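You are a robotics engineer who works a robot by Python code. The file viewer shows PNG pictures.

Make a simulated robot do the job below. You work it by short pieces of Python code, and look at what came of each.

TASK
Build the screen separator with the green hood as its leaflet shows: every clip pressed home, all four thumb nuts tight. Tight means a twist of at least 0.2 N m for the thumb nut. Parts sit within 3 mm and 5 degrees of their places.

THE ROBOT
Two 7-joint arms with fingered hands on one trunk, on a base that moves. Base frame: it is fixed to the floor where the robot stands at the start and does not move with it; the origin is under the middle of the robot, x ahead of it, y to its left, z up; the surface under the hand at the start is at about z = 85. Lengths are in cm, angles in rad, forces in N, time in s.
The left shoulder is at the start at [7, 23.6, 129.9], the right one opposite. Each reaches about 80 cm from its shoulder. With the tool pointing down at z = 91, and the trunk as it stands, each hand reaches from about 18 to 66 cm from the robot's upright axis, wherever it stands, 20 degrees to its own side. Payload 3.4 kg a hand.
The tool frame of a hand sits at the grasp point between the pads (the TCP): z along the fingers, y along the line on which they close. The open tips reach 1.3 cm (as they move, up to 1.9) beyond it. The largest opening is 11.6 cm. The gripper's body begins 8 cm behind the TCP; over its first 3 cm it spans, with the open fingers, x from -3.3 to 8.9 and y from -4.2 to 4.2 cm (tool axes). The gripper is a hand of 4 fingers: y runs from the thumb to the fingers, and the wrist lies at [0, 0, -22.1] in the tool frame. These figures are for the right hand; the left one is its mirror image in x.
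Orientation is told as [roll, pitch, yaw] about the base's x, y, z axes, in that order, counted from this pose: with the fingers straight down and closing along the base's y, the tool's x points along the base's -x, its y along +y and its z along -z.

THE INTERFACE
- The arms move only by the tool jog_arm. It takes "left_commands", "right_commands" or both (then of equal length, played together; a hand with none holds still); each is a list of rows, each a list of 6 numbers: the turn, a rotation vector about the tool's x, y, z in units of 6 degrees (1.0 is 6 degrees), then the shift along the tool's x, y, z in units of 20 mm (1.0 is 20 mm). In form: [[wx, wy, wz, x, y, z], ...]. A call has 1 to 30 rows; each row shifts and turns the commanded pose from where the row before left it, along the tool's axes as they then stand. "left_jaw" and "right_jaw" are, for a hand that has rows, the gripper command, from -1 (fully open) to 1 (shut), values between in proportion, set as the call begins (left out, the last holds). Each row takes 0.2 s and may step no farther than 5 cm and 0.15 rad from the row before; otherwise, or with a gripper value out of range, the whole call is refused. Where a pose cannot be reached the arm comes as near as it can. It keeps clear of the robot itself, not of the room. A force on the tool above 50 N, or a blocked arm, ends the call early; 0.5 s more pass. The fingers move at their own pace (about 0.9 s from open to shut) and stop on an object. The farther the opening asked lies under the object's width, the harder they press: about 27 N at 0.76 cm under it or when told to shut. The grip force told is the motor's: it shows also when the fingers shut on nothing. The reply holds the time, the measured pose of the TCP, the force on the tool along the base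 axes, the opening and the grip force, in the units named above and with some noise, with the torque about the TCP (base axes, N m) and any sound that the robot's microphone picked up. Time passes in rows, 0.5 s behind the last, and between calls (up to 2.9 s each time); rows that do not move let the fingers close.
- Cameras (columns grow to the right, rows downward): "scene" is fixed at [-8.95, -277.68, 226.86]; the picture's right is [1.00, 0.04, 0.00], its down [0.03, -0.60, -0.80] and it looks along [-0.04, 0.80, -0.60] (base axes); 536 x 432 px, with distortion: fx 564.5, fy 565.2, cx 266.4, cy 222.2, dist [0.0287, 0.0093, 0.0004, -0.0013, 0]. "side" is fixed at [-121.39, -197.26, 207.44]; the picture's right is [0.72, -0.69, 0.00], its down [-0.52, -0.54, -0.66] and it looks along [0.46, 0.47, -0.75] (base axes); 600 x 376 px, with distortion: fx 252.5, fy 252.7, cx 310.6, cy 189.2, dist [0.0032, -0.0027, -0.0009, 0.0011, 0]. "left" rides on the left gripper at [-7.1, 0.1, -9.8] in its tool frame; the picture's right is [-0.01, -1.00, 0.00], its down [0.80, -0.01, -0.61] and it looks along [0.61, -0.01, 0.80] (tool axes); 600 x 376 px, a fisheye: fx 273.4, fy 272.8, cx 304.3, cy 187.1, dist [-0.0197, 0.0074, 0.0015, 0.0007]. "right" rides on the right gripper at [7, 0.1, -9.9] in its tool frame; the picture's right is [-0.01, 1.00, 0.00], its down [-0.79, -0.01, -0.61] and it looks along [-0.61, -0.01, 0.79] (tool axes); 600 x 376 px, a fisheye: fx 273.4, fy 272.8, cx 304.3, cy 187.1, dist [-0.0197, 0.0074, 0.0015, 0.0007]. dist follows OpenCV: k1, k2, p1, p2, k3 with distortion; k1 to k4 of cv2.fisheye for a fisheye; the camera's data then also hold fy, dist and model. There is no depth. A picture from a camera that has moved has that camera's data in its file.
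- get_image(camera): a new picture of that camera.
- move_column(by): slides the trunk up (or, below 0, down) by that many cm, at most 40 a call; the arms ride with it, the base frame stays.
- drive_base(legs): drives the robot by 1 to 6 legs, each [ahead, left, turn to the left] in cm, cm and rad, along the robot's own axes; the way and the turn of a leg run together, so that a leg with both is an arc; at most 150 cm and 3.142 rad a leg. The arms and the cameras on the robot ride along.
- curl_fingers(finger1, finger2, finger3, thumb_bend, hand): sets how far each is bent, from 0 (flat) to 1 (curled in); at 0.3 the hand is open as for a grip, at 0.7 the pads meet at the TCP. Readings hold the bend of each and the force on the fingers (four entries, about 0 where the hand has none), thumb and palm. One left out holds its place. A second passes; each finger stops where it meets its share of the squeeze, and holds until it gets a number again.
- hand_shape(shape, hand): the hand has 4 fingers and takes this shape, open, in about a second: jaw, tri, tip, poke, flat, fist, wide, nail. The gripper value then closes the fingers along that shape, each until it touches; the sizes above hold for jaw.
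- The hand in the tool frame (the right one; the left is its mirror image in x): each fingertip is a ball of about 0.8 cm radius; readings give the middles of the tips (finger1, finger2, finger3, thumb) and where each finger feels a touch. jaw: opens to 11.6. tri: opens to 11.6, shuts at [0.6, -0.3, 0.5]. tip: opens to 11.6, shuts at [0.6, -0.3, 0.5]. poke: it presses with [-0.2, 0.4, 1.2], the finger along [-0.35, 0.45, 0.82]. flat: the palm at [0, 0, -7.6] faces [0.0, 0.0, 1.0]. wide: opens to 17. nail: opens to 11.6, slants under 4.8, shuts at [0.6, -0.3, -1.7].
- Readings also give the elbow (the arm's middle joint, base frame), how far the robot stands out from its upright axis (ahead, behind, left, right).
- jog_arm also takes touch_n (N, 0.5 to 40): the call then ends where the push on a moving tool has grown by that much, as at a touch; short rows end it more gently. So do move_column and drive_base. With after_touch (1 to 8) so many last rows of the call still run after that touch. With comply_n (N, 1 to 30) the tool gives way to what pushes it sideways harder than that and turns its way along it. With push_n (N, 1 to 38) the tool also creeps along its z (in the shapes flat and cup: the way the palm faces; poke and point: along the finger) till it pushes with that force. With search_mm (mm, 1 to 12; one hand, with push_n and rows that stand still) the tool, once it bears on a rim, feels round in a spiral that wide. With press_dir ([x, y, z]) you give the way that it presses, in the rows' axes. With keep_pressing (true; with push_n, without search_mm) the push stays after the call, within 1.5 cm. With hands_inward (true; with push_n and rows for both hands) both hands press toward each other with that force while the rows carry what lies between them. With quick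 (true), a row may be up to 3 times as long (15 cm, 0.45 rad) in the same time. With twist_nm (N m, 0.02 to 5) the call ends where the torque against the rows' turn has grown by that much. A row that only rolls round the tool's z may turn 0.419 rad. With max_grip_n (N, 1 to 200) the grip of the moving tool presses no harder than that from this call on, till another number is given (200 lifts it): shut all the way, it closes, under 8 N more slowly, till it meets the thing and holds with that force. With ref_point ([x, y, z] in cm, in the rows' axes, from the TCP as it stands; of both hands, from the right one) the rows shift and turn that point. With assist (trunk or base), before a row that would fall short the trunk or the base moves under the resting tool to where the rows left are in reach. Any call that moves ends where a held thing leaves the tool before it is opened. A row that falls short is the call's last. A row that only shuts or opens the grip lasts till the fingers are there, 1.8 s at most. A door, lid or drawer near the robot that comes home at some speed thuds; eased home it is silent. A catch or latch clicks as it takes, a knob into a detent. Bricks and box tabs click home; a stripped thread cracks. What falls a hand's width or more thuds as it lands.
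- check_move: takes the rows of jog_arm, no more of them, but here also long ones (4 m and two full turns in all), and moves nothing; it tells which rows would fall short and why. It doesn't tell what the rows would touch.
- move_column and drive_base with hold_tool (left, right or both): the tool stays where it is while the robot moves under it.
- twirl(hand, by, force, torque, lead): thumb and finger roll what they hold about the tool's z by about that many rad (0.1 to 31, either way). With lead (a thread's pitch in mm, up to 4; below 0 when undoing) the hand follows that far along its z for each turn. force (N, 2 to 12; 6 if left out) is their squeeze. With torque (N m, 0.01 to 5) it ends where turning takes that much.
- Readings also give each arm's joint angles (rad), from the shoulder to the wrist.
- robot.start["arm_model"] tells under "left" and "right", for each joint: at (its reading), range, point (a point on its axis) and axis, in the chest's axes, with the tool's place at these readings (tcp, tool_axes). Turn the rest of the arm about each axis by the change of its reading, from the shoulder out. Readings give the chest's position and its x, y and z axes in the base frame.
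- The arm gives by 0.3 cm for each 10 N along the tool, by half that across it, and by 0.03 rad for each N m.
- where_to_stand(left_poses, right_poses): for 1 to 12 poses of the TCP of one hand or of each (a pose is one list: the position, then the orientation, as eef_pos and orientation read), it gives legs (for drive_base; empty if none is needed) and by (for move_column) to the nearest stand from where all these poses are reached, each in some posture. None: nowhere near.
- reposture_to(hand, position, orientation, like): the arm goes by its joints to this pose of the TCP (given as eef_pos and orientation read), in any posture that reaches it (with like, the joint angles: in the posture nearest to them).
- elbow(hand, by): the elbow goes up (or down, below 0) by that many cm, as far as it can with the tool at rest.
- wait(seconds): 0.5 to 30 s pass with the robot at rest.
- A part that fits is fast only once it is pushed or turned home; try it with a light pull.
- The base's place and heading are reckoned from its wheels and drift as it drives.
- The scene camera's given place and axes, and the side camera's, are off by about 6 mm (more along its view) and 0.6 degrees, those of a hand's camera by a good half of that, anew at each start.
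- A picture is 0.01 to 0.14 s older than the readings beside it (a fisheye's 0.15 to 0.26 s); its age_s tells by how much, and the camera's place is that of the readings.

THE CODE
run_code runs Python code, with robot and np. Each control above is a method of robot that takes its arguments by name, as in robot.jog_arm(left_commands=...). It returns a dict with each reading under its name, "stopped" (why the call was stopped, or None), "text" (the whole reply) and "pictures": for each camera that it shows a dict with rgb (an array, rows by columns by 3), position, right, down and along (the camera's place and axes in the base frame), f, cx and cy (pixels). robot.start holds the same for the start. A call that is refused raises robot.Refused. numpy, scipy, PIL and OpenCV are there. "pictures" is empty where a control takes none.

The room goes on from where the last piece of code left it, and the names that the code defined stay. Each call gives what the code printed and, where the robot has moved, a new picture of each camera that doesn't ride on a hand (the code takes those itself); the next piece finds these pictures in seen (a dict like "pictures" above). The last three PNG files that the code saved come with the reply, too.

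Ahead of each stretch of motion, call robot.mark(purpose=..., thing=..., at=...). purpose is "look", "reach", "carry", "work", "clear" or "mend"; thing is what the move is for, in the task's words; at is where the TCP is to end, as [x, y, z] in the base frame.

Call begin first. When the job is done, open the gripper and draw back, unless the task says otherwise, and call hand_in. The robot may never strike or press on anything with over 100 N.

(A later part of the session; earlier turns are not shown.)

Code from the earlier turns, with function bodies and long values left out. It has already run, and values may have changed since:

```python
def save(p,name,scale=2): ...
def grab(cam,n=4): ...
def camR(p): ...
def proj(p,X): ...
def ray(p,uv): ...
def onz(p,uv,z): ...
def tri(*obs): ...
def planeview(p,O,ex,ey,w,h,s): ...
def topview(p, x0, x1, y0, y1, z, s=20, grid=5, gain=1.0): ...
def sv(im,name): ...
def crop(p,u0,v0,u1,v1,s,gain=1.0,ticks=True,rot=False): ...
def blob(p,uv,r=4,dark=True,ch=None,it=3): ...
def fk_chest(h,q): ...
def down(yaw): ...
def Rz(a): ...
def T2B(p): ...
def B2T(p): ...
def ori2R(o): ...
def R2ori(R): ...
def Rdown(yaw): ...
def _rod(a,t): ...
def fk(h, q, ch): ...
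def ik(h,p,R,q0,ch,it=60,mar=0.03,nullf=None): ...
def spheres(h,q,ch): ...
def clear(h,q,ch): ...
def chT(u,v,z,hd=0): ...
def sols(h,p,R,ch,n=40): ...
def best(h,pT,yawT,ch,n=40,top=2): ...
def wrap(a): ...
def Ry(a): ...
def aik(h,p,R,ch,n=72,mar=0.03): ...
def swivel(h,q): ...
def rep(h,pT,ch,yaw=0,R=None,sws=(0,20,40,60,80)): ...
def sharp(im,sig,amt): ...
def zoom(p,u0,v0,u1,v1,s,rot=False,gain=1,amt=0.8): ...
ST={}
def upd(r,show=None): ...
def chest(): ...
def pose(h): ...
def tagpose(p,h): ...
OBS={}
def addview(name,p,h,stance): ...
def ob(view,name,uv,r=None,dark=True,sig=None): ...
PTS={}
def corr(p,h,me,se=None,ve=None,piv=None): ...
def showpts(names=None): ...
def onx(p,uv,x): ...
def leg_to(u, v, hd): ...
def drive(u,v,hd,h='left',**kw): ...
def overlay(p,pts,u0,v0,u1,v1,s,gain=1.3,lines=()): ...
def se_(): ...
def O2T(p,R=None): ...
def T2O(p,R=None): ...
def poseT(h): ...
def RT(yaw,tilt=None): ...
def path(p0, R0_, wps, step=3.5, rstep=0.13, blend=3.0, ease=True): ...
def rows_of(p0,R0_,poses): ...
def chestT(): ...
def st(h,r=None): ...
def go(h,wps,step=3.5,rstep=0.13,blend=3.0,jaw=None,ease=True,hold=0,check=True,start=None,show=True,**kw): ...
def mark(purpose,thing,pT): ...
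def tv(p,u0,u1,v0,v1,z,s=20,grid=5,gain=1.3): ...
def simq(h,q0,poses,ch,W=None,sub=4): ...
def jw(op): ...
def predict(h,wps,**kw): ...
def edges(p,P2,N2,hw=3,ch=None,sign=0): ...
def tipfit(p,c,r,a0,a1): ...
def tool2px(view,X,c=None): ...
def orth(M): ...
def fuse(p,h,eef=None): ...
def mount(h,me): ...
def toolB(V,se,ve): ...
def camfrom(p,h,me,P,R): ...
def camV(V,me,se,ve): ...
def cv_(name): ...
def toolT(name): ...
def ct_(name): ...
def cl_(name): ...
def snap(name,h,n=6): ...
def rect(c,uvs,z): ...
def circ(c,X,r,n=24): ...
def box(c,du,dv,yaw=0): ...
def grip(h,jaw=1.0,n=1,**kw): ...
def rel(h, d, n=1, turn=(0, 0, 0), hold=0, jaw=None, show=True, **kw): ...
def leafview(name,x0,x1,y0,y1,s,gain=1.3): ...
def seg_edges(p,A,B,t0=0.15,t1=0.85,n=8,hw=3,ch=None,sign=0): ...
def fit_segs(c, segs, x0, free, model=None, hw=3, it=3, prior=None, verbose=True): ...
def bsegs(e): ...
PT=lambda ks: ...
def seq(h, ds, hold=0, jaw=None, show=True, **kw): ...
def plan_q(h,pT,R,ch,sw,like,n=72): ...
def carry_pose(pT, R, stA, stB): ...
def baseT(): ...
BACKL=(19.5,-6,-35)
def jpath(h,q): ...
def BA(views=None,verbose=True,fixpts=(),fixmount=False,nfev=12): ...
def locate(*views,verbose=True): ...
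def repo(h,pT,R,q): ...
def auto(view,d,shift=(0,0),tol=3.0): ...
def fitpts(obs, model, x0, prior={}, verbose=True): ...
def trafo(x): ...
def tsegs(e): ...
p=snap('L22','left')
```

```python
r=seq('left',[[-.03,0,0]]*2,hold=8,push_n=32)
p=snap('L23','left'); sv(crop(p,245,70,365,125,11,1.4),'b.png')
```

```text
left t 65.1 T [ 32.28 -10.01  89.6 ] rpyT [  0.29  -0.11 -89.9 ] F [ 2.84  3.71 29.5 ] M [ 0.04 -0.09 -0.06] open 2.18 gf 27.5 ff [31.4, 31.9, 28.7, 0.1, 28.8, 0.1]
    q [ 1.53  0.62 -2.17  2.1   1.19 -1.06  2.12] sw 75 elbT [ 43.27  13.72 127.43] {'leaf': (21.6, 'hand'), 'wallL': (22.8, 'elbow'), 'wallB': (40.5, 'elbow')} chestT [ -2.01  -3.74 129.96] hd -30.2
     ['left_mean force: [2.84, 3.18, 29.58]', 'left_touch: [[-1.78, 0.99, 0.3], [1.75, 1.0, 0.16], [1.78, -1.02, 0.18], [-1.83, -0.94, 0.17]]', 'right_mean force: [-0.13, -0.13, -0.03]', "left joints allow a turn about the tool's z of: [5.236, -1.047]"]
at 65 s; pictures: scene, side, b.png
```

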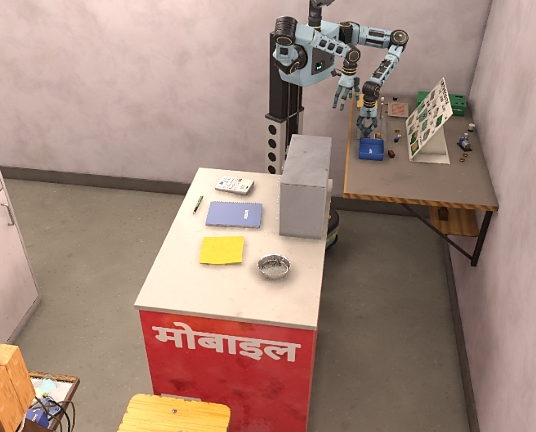

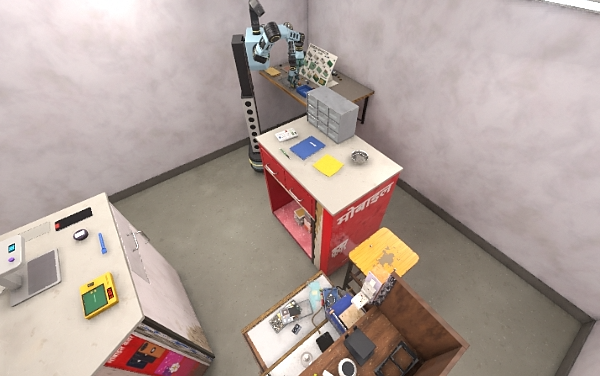

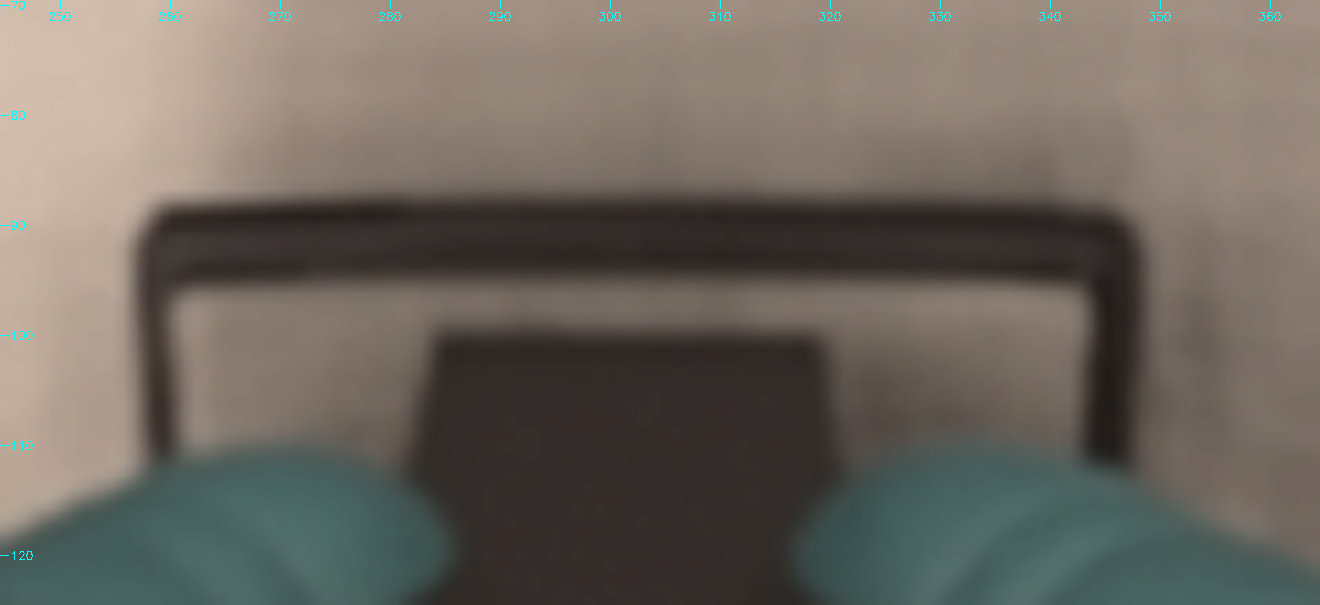

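```python
r=seq('left',[[.015,0,.3]]*4,hold=3)
p=snap('L24','left'); sv(crop(p,245,70,365,125,11,1.4),'b.png')
```

```text
left t 66.6 T [ 32.16 -10.05  89.79] rpyT [  0.    0.  -89.9] F [-1.42  0.16 -2.2 ] M [-0.01 -0.    0.02] open 2.17 gf 27.7 ff [29.0, 27.8, 26.2, 0.0, 27.1, 0.1]
    q [ 1.53  0.63 -2.16  2.11  1.19 -1.07  2.11] sw 75 elbT [ 43.13  14.05 127.51] {'leaf': (21.7, 'hand'), 'wallL': (22.8, 'elbow'), 'wallB': (40.4, 'elbow')} chestT [ -1.89  -3.87 129.83] hd -30.2
     ['left_mean force: [-0.88, 0.51, -2.5]', 'left_touch: [[-1.63, 1.05, 0.3], [1.67, 1.0, 0.26], [1.85, -1.03, 0.21], [-1.8, -0.85, 0.26]]', 'right_mean force: [0.08, 0.03, -0.38]', "left joints allow a turn about the tool's z of: [5.236, -1.047]"]
at 67 s; pictures: scene, side, b.png
```

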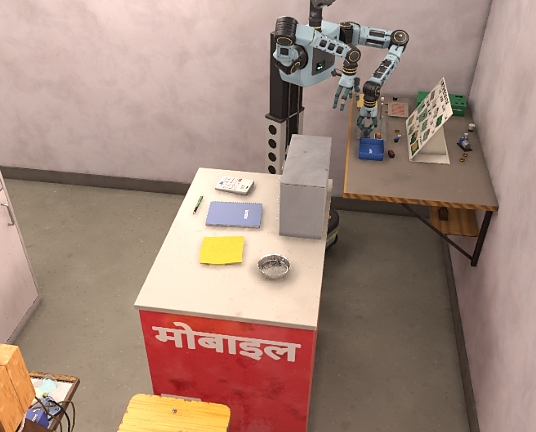

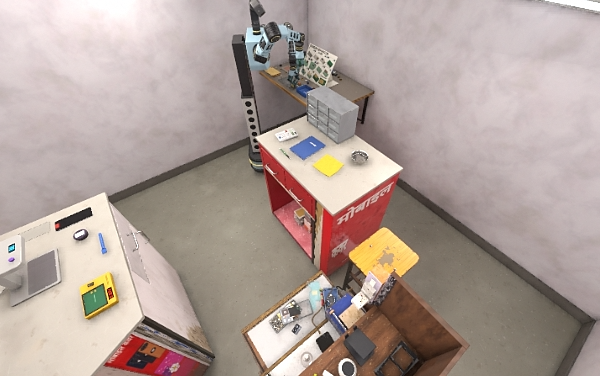

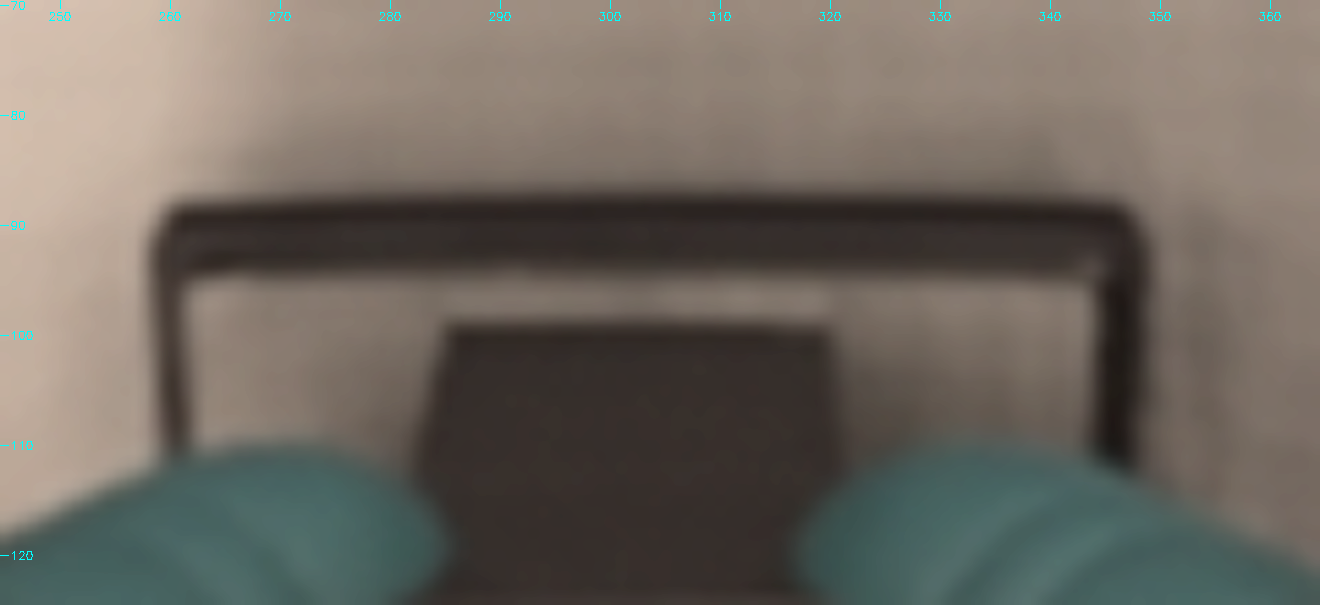

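```python
r=seq('left',[[0,0,.15]],hold=3)
p=snap('L25','left'); sv(crop(p,245,70,365,125,11,1.4),'b.png')
```

```text
left t 67.5 T [ 32.34 -10.05  89.84] rpyT [ -0.11   0.11 -89.9 ] F [-0.21  0.08 -2.4 ] M [ 0.01  0.05 -0.04] open 2.17 gf 27.1 ff [28.7, 27.9, 26.6, 0.1, 27.0, 0.1]
    q [ 1.53  0.63 -2.16  2.11  1.2  -1.07  2.11] sw 75 elbT [ 43.13  14.05 127.51] {'leaf': (21.7, 'hand'), 'wallL': (22.7, 'elbow'), 'wallB': (40.4, 'elbow')} chestT [ -1.91  -3.84 129.84] hd -30.2
     ['left_mean force: [-0.21, 0.43, -2.68]', 'left_touch: [[-1.72, 1.01, 0.3], [1.69, 0.98, 0.32], [1.79, -1.04, 0.35], [-1.74, -0.9, 0.18]]', 'right_mean force: [0.01, -0.13, -0.3]', "left joints allow a turn about the tool's z of: [5.236, -1.047]"]
at 68 s; pictures: scene, side, b.png
```

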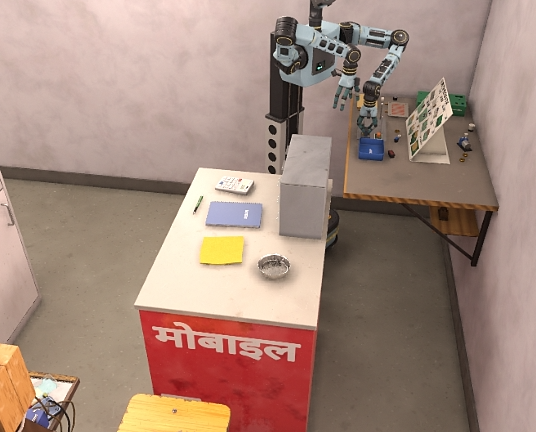

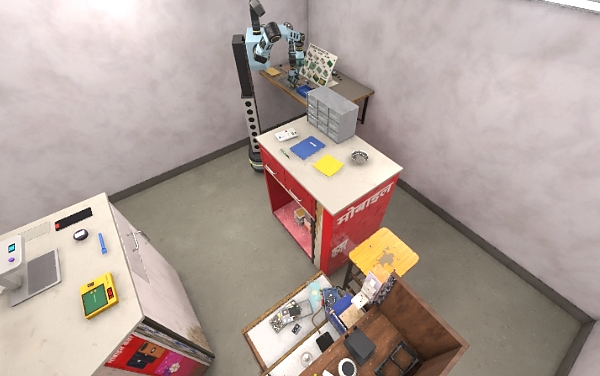

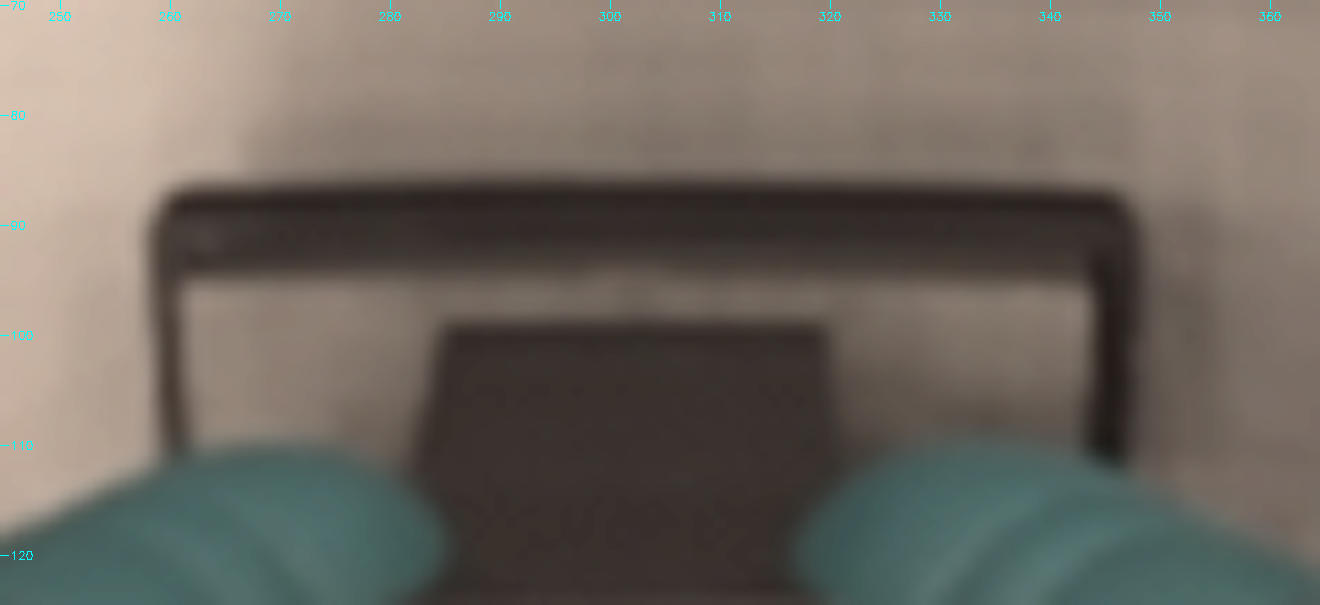

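```python
r=seq('left',[[-.06,-.02,-.1],[0,0,-.15],[0,0,-.3],[0,0,-.3]],hold=8,push_n=37)
p=snap('L26','left'); sv(crop(p,245,70,365,125,11,1.4),'b.png'); sv(crop(p,130,55,400,315,5,1.4),'a.png')
```

```text
left t 70.1 T [ 32.12 -10.11  89.57] rpyT [  0.4   -0.17 -89.9 ] F [ 1.8  4.1 34.7] M [ 0.06 -0.1  -0.01] open 2.19 gf 27.3 ff [32.8, 33.4, 31.2, 0.0, 30.1, 0.1]
    q [ 1.52  0.63 -2.16  2.1   1.18 -1.07  2.11] sw 75 elbT [ 43.03  13.52 127.04] {'leaf': (21.7, 'hand'), 'wallL': (22.6, 'elbow'), 'wallB': (40.6, 'elbow')} chestT [ -2.1   -3.63 130.01] hd -30.2
     ['left_mean force: [1.68, 4.41, 35.87]', 'left_touch: [[-1.77, 0.99, 0.21], [1.74, 1.04, 0.18], [1.82, -0.98, 0.15], [-1.81, -0.89, 0.24]]', 'right_mean force: [-0.04, 0.03, 0.08]', "left joints allow a turn about the tool's z of: [5.236, -1.047]"]
at 70 s; pictures: scene, side, b.png, a.png
```

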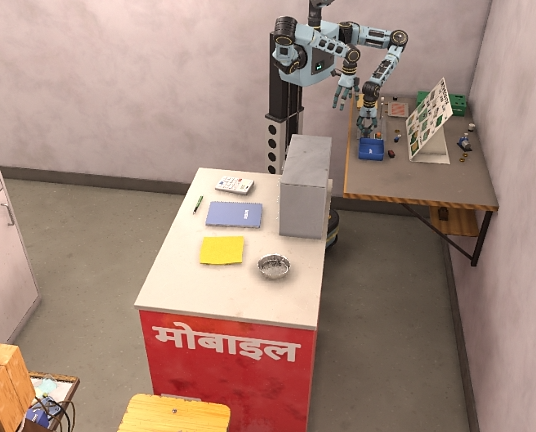

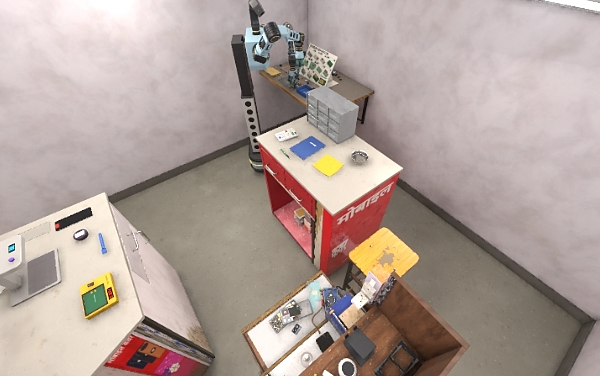

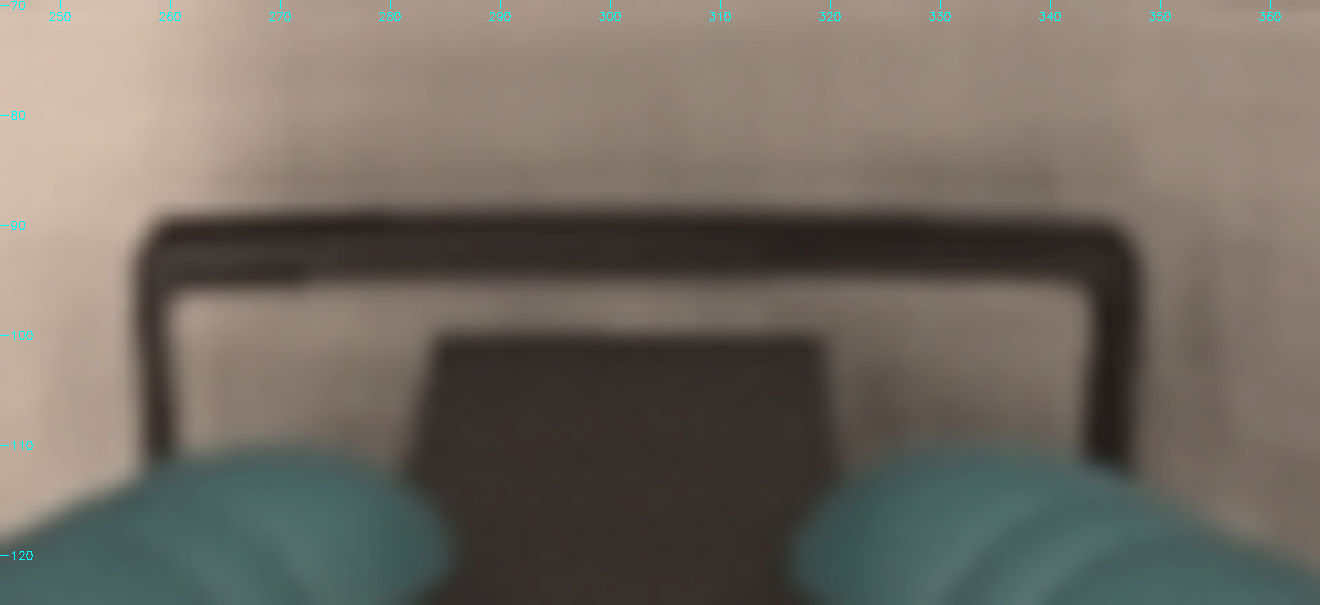

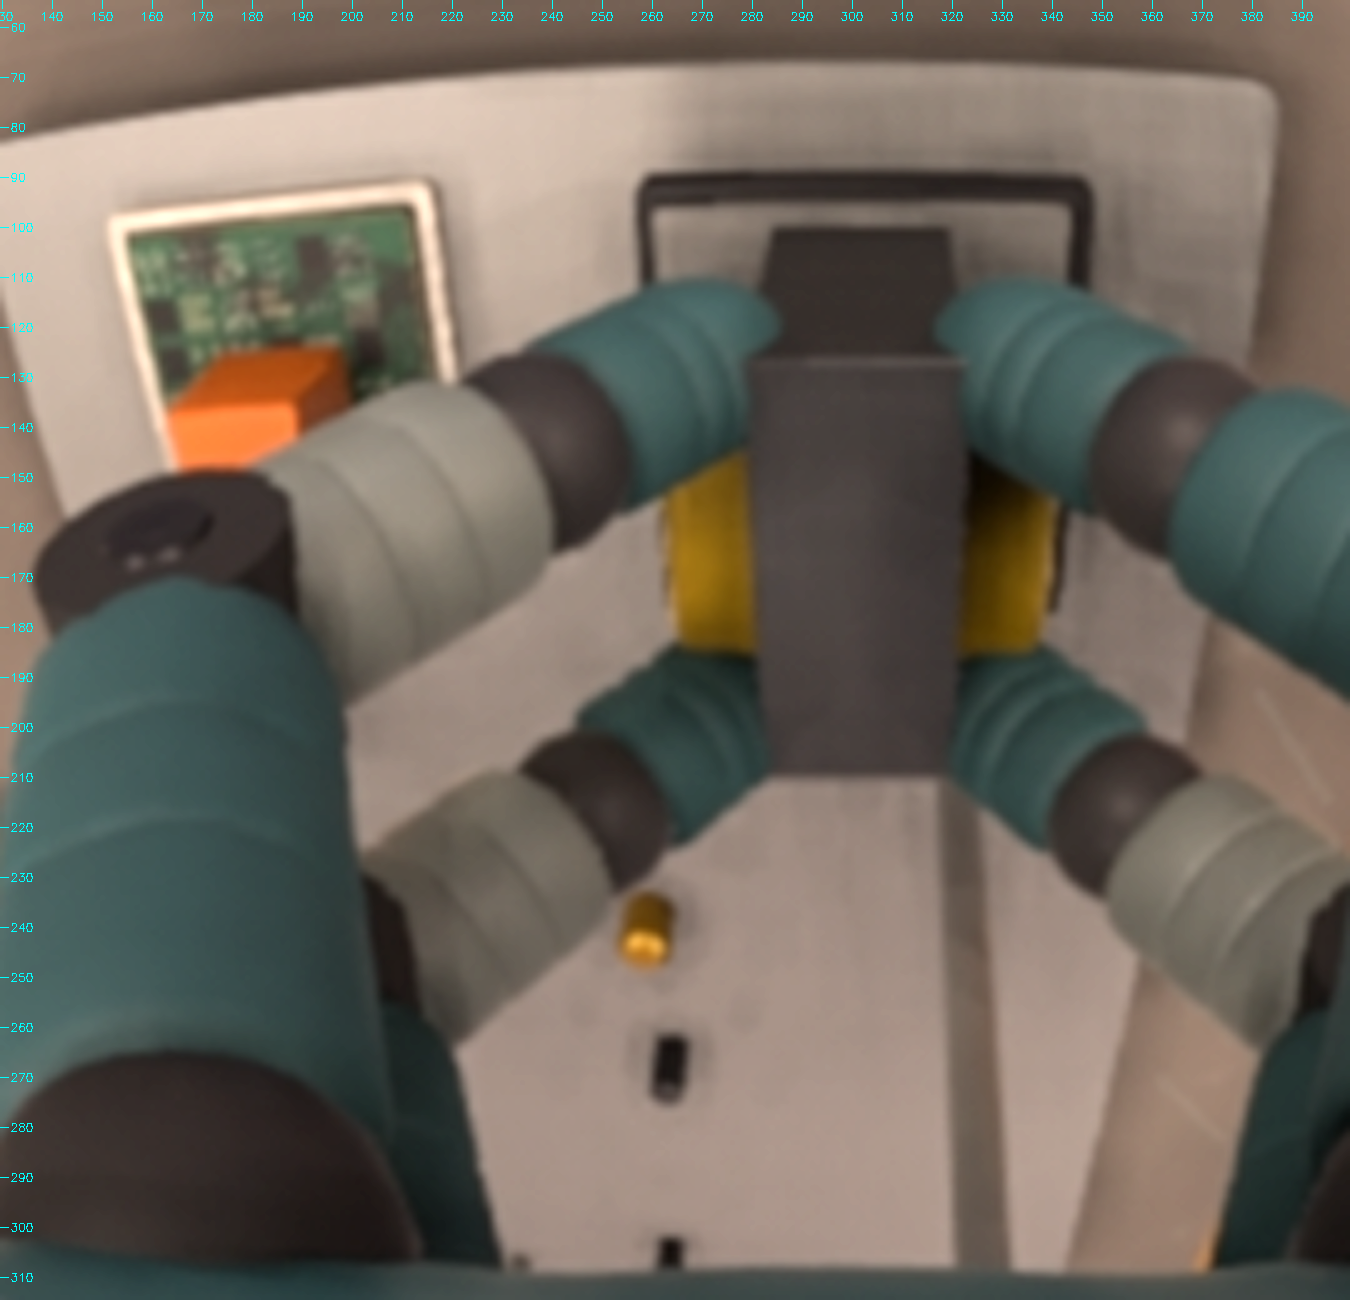

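```python
mark('clear','transformer',[33,-10,101])
r=seq('left',[[.02,.03,.62]]*2,show=False)
def release(h,op,wps,wait=1,**kw):
    p0,Rr=poseT(h); wps=[(p0+np.array(w[0],float),Rr) if w[1] is None else w for w in wps]
    rows=[[0]*6]*wait+rows_of(p0,Rr,path(p0,Rr,wps,**kw))
    return upd(robot.jog_arm(**{h+'_commands':rows,h+'_jaw':jw(op)}),h)
release('left',4.6,[([0,0,7],None),([34,-10,102],RT(-93))])
p=snap('L27','left'); sv(overlay(ct_('L27'),PT(PTS),180,30,400,200,6,1.3),'a.png')
pp,RR=carry_pose([81.5,0,117.5],RT(-180),baseT(),BACKL); print(pp,np.degrees(R2ori(RR)))
like=np.array(ST['left_joint angles']); like[6]=-.4
q,sw=plan_q('left',pp,RR,chestT(),62,like); print(q,sw); jpath('left',q)
print(rep('left',[84.8,6.7,88.3],chT(20,-6,130,np.radians(-35)),yaw=-180,sws=(40,50,60,70,80,90)))
```

```text
left t 74.4 T [ 34.06  -9.99 101.84] rpyT [  0.11  -0.11 -92.71] F [-0.42  1.16  0.3 ] M [-0.04 -0.   -0.05] open 4.62 gf 0.1 ff [0.0, 0.0, 0.1, 0.1, 0.1, 0.1]
    q [ 1.77  0.79 -1.98  2.26  1.51 -1.27  1.93] sw 77 elbT [ 42.76  17.92 133.3 ] {'leaf': (26.2, 'hand'), 'wallL': (18.7, 'elbow'), 'wallB': (40.7, 'elbow')} chestT [ -1.78  -3.86 129.83] hd -30.2
     ["left joints allow a turn about the tool's z of: [4.887, -1.047]"]
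[ 59.31   7.5  117.5 ] [   0.     0.  -175.2]
[ 2.52  1.06 -2.52  1.57  1.98 -1.51 -0.67] 69.99999999999997
{'leaf': (13.4, 'hand'), 'wallL': (8.6, 'elbow'), 'wallB': (26.2, 'hand')}
[[33.9, -10.0, 102.0], [42.9, -6.8, 104.4], [50.3, -2.5, 108.3], [55.7, 2.4, 113.0], [59.4, 7.6, 117.6]]
{50: 6.0, 60: 5.1, 70: 4.2, 80: 3.3, 90: 2.3}
at 74 s; pictures: scene, side, a.png
```

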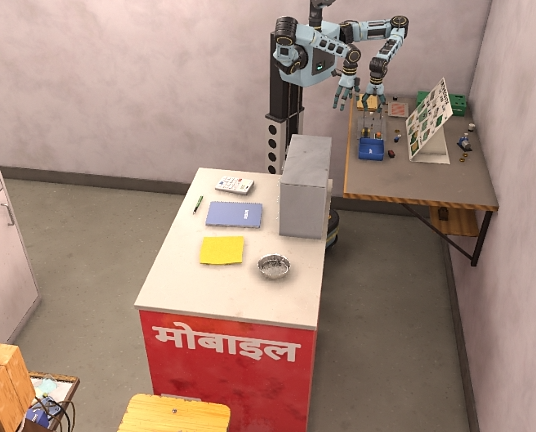

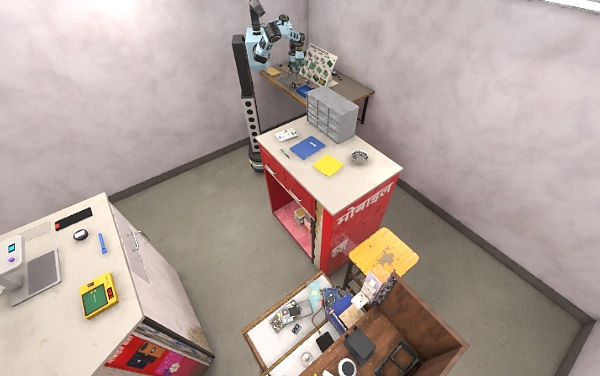

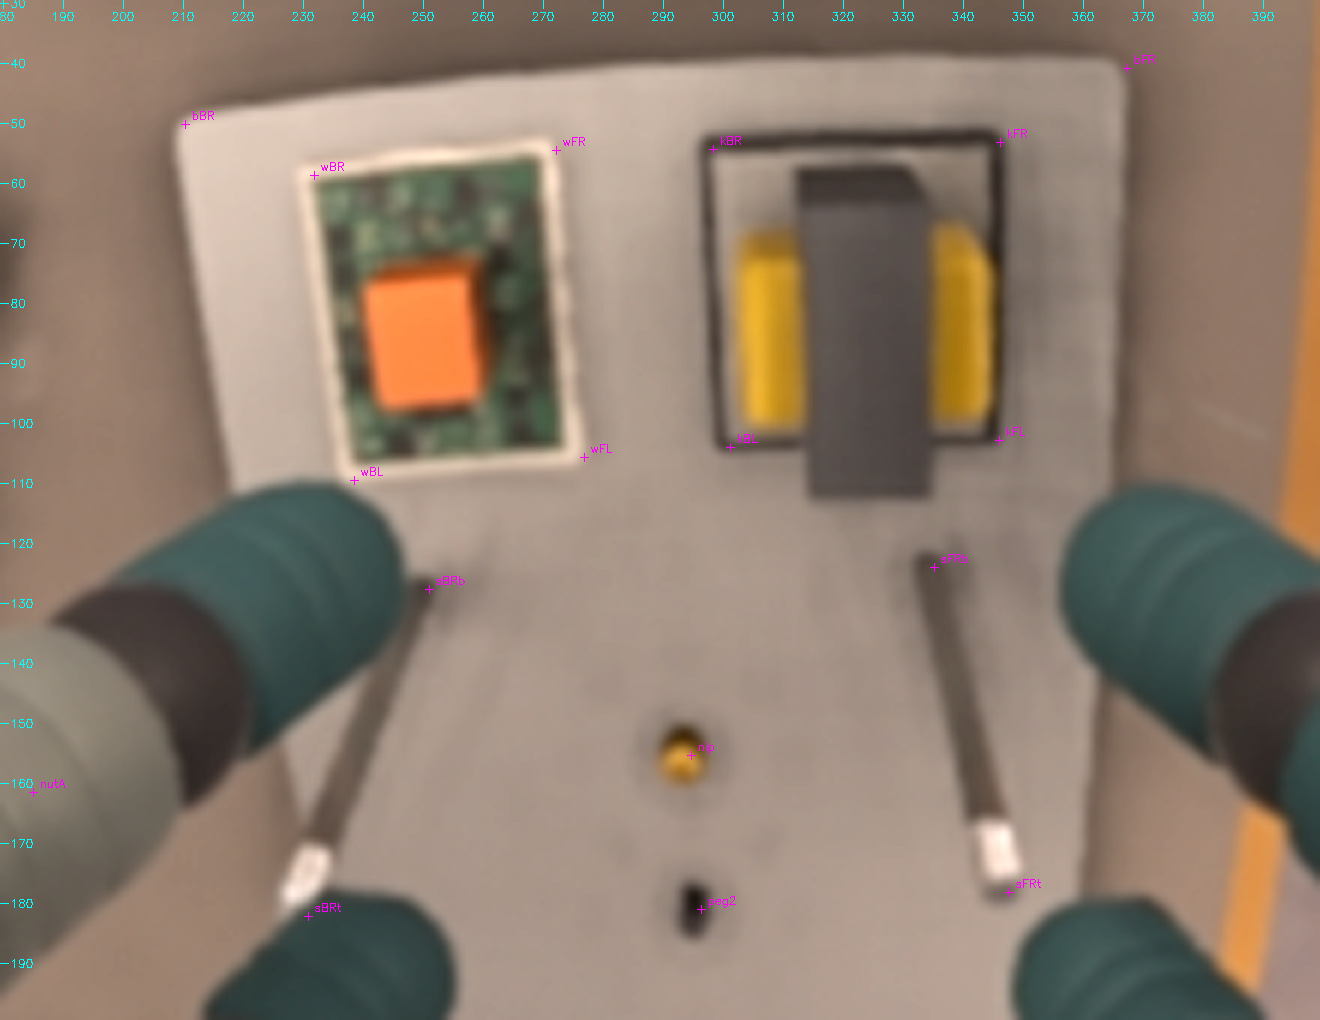

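```python
for k,uv in dict(wBR=(230.2,58),wFR=(271,54),wBL=(236.8,108.4),wFL=(275.4,105.7),kBR=(297,53.2),kFR=(345.6,52.3),kBL=(299.6,104),kFL=(345.7,103),sFRb=(334.4,123.3),nip=(293.3,155.2),bBR=(208.3,49.3),bFR=(367.3,39.5),sFRt=(346.3,177)).items(): ob('L27',k,uv)
auto('L27',{'peg2':6,'peg1':6,'spB':2.5,'gold2':2.5,'gold3':2.5,'heat2':2.5},shift=(-1.3,0))
locate('L19','L20','L27')
mark('reach','filter',[84.8,6.7,88.3])
repo('left',pp,RR,q)
drive(20,-6,-35)
p=snap('L28','left'); save(p,'a.png'); sv(overlay(ct_('L28'),PT(PTS),130,0,480,250,4,1.3),'b.png')
```

```text
[('peg2', [-1.3, -0.3]), ('peg1', [-1.1, -0.1]), ('spB', [-1.2, 0.2]), ('gold2', [-1.1, 0.3]), ('gold3', [-0.6, 0.2]), ('heat2', [-1.5, 0.2])]
{4: [-0.1342, -0.0686, -0.0084]}
L19 rms 0.21 [-0.033, -0.041, 0.025, 0.002, 0.001, -0.001] []
L20 rms 0.37 [0.084, -0.039, 0.303, 0.001, -0.001, -0.0] []
L27 rms 0.35 [-0.044, 0.089, -0.108, -0.0, 0.002, 0.001] []
tool [ 33.98  -9.83 101.71] [ -0.    -0.16 -92.61]
left t 77.1 T [ 59.33   7.64 117.49] rpyT [  -0.06    0.06 -175.24] F [ 0.46 -0.56  0.2 ] M [ 0.02 -0.01  0.  ] open 4.62 gf 0.0 ff [0.0, 0.0, 0.1, 0.1, 0.0, 0.0]
    q [ 2.43  1.1  -2.39  1.57  1.92 -1.55 -0.65] sw 74 elbT [ 36.86  28.22 139.29] {'leaf': (14.5, 'hand'), 'wallL': (8.1, 'elbow'), 'wallB': (26.3, 'hand')} chestT [ -1.79  -3.65 129.96] hd -30.2
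leg [19.82  9.87 -0.08]
left t 79.7 T [ 82.44  -0.21 117.58] rpyT [  0.11  -0.06 179.94] F [-0.96 -0.4  -0.8 ] M [-0.01  0.02  0.  ] open 4.62 gf 0.2 ff [0.0, 0.1, 0.0, 0.1, 0.0, 0.0]
    q [ 2.43  1.1  -2.39  1.57  1.92 -1.55 -0.65] sw 75 elbT [ 61.68  22.6  139.1 ] {'leaf': (15.2, 'cam'), 'wallL': (13.9, 'elbow'), 'wallB': (3.4, 'hand')} chestT [ 20.33  -6.15 129.99] hd -34.9
odo [19.54, -8.36, -0.711] stance 5
at 80 s; pictures: scene, side, a.png, b.png
```

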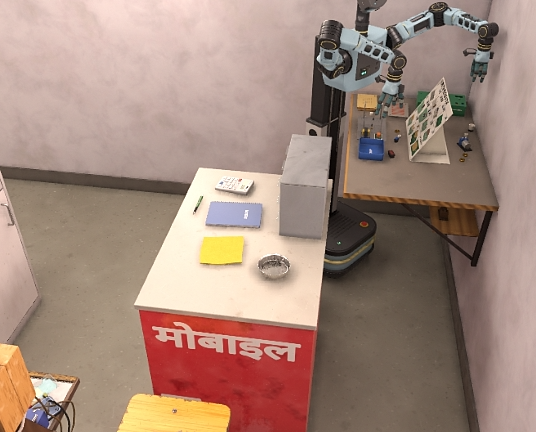

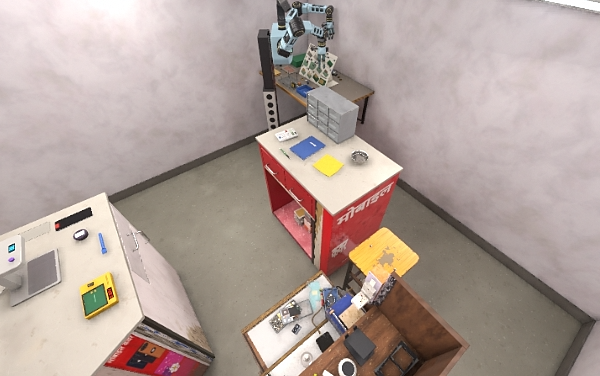

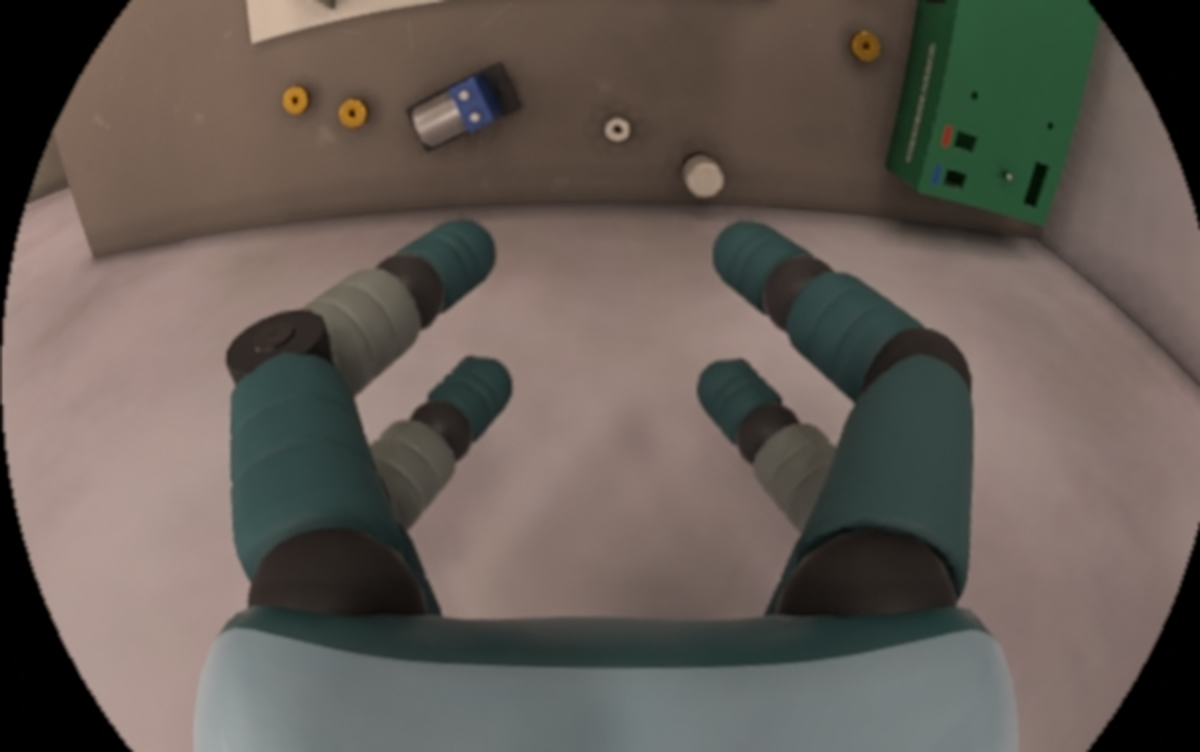

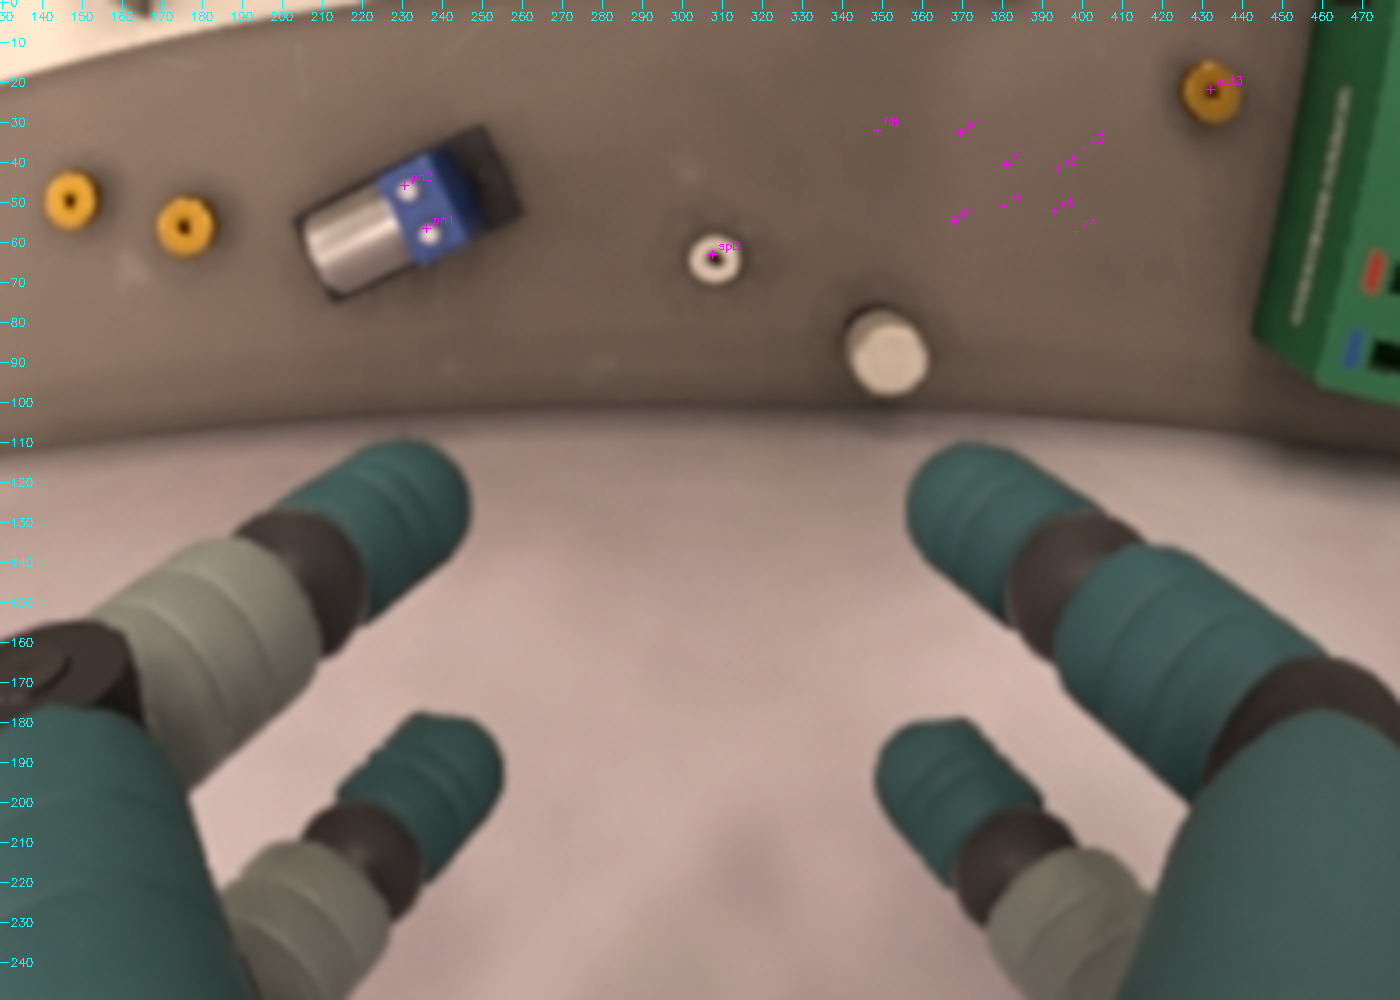

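```python
auto('L28',{'spD':3,'nut3':2.5,'hFR':3,'hBR':3},shift=(.6,1))
ob('L28','pn1',(236.7,58),3.5,False); ob('L28','pn2',(231.6,47),3.5,False); ob('L28','nut2',(147,49.7),2.5); ob('L28','nut1',(175.6,56),2.5)
locate('L28') if 0 else BA(['L28'],fixpts=['spD','nut3','hFR','hBR','pn1','pn2'],fixmount=True)
c=ct_('L28'); print(toolT('L28')[0],'filter',onz(c,(352.3,89.6),88.45),onz(ct_('L15'),(226.3,97),88.45),'wall',onz(c,(300,102.5),85.15),onz(c,(400,105),85.15),'nuts',onz(c,OBS['L28']['nut1'][0],85.85),onz(c,OBS['L28']['nut2'][0],85.85))
Rf=RT(-180,[0,-6,0]); print(Rf[:,2])
fp=onz(c,(352.3,89.6),88.45); pin=np.array([fp[0],fp[1],87.75]); tg=pin-Rf@[1.92,0,.45]; print(tg)
wp=[([83,3.5,110],RT(-180,[0,-3,0])),(tg+[-.3,0,7],Rf)]
predict('left',wp+[(tg,Rf)])
```

```text
[('spD', [0.8, 1.2]), ('nut3', [0.3, 0.6]), ('hFR', [0.7, 0.7]), ('hBR', [0.7, 0.6])]
{5: [-0.2959, 0.0717, -0.0123]}
L28 rms 0.11 [-0.001, 0.001, -0.045, -0.002, -0.0, -0.0] []
[ 82.2   -0.32 117.45] filter [87.12  6.85 88.45] [87.03  6.77 88.45] wall [90.55 -0.96 85.15] [90.28 15.94 85.15] nuts [ 81.05 -20.9   85.85] [ 79.01 -26.15  85.85]
[ 0.1   0.   -0.99]
[85.16  6.85 88.  ]
pred q [ 1.76  1.1  -2.53  1.41  1.73 -0.74 -0.72] sw 51 {'leaf': (2.3, 'cam'), 'wallL': (10.6, 'elbow'), 'wallB': (1.8, 'hand')}
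at 80 s; pictures: none, as the robot has not moved
```

```python
wp=[([83.6,3.5,111],RT(-180,[0,-2,0])),(tg+[-.6,0,7],Rf)]
go('left',wp,start=toolT('L28'),jaw=jw(4.0))
p=snap('L29','left'); sv(overlay(ct_('L29'),PT(['spD','nut3','pn1']),180,40,420,240,5,1.6,[circ(None,[fp[0],fp[1],88.45],1.32),circ(None,[fp[0],fp[1],85.15],1.32)]),'a.png')
```

```text
left t 82.5 T [84.71  6.94 95.03] rpyT [ -0.11   5.9  179.89] F [-0.49 -0.15  0.2 ] M [-0.01  0.01  0.01] open 4.05 gf 0.0 ff [0.1, 0.0, 0.0, 0.0, 0.0, 0.1]
    q [ 1.76  1.33 -2.18  1.59  1.52 -1.07 -0.68] sw 71 elbT [ 61.44  25.63 129.6 ] {'leaf': (4.7, 'cam'), 'wallL': (10.8, 'elbow'), 'wallB': (2.1, 'hand')} chestT [ 20.31  -5.91 129.73] hd -35.1
     ["left joints allow a turn about the tool's z of: [2.269, -3.665]"]
at 82 s; pictures: scene, side, a.png
```

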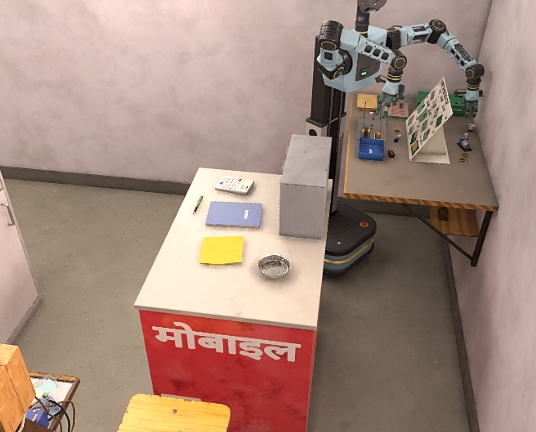

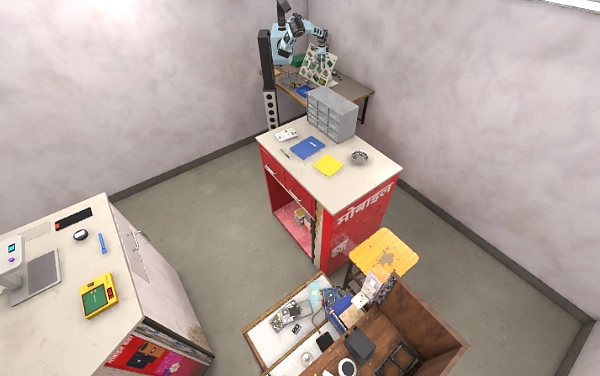

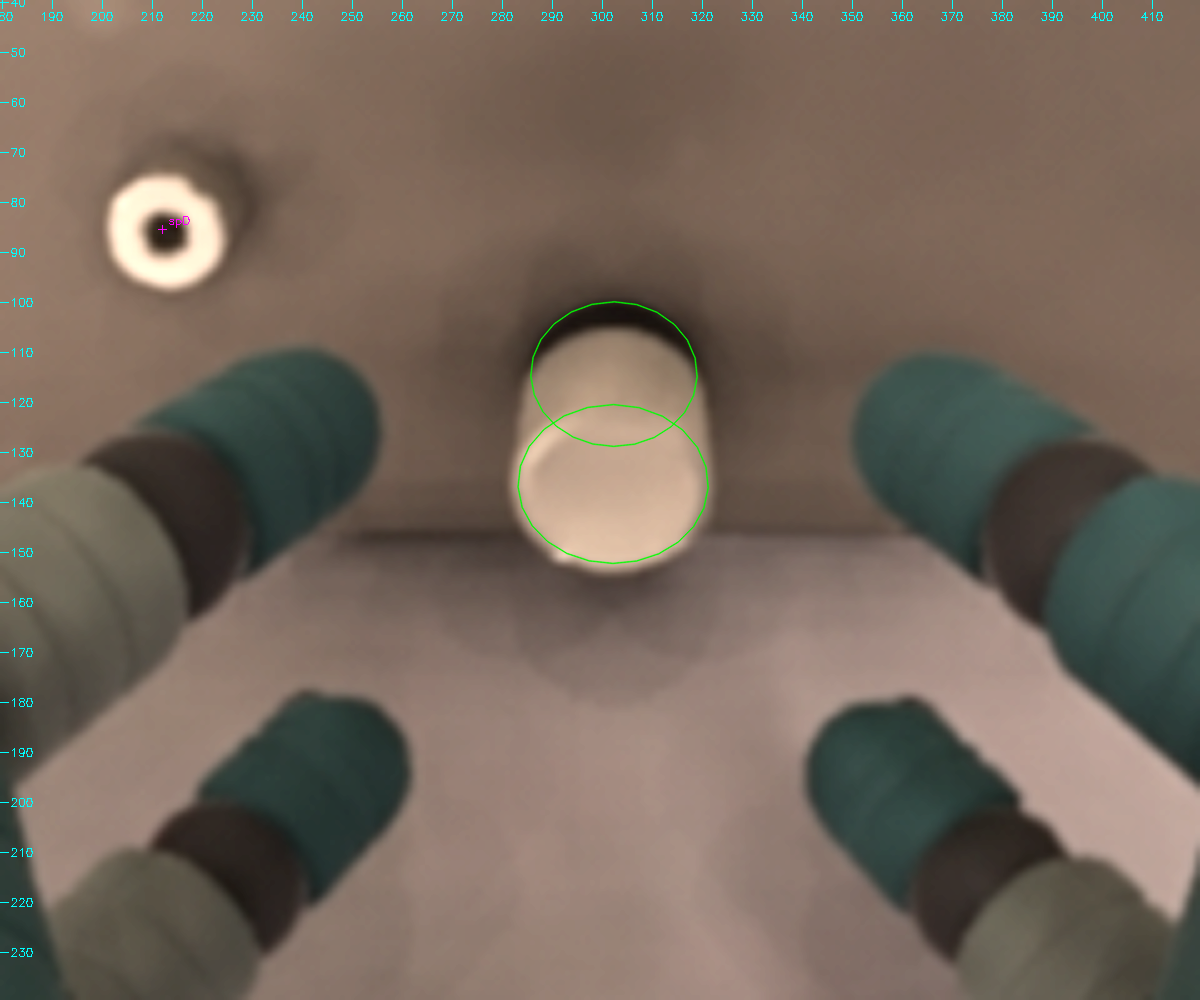

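```python
pin=np.array([87.13,6.87,87.85]); tg=pin-Rf@[1.92,0,.45]
go('left',[(tg+[0,0,3],Rf),(tg,Rf)],start=toolT('L29'),step=2.0,blend=1.5)
p=snap('L30','left'); sv(overlay(ct_('L30'),{},220,90,390,250,6,1.7,[circ(None,[87.12,6.85,88.6],1.4),circ(None,[87.12,6.85,85.15],1.32)]),'a.png')
```

```text
left t 83.8 T [85.28  6.78 88.15] rpyT [  -0.06    5.84 -180.  ] F [ 0.12  0.82 -0.3 ] M [0.01 0.04 0.01] open 4.05 gf 0.1 ff [0.0, 0.0, 0.0, 0.1, 0.0, 0.0]
    q [ 1.55  1.2  -2.19  1.42  1.58 -0.87 -0.71] sw 62 elbT [ 63.68  22.64 127.91] {'leaf': (4.3, 'fore'), 'wallL': (13.8, 'elbow'), 'wallB': (1.4, 'hand')} chestT [ 20.35  -5.93 129.73] hd -35.1
     ["left joints allow a turn about the tool's z of: [2.269, -3.665]"]
at 84 s; pictures: scene, side, a.png
```

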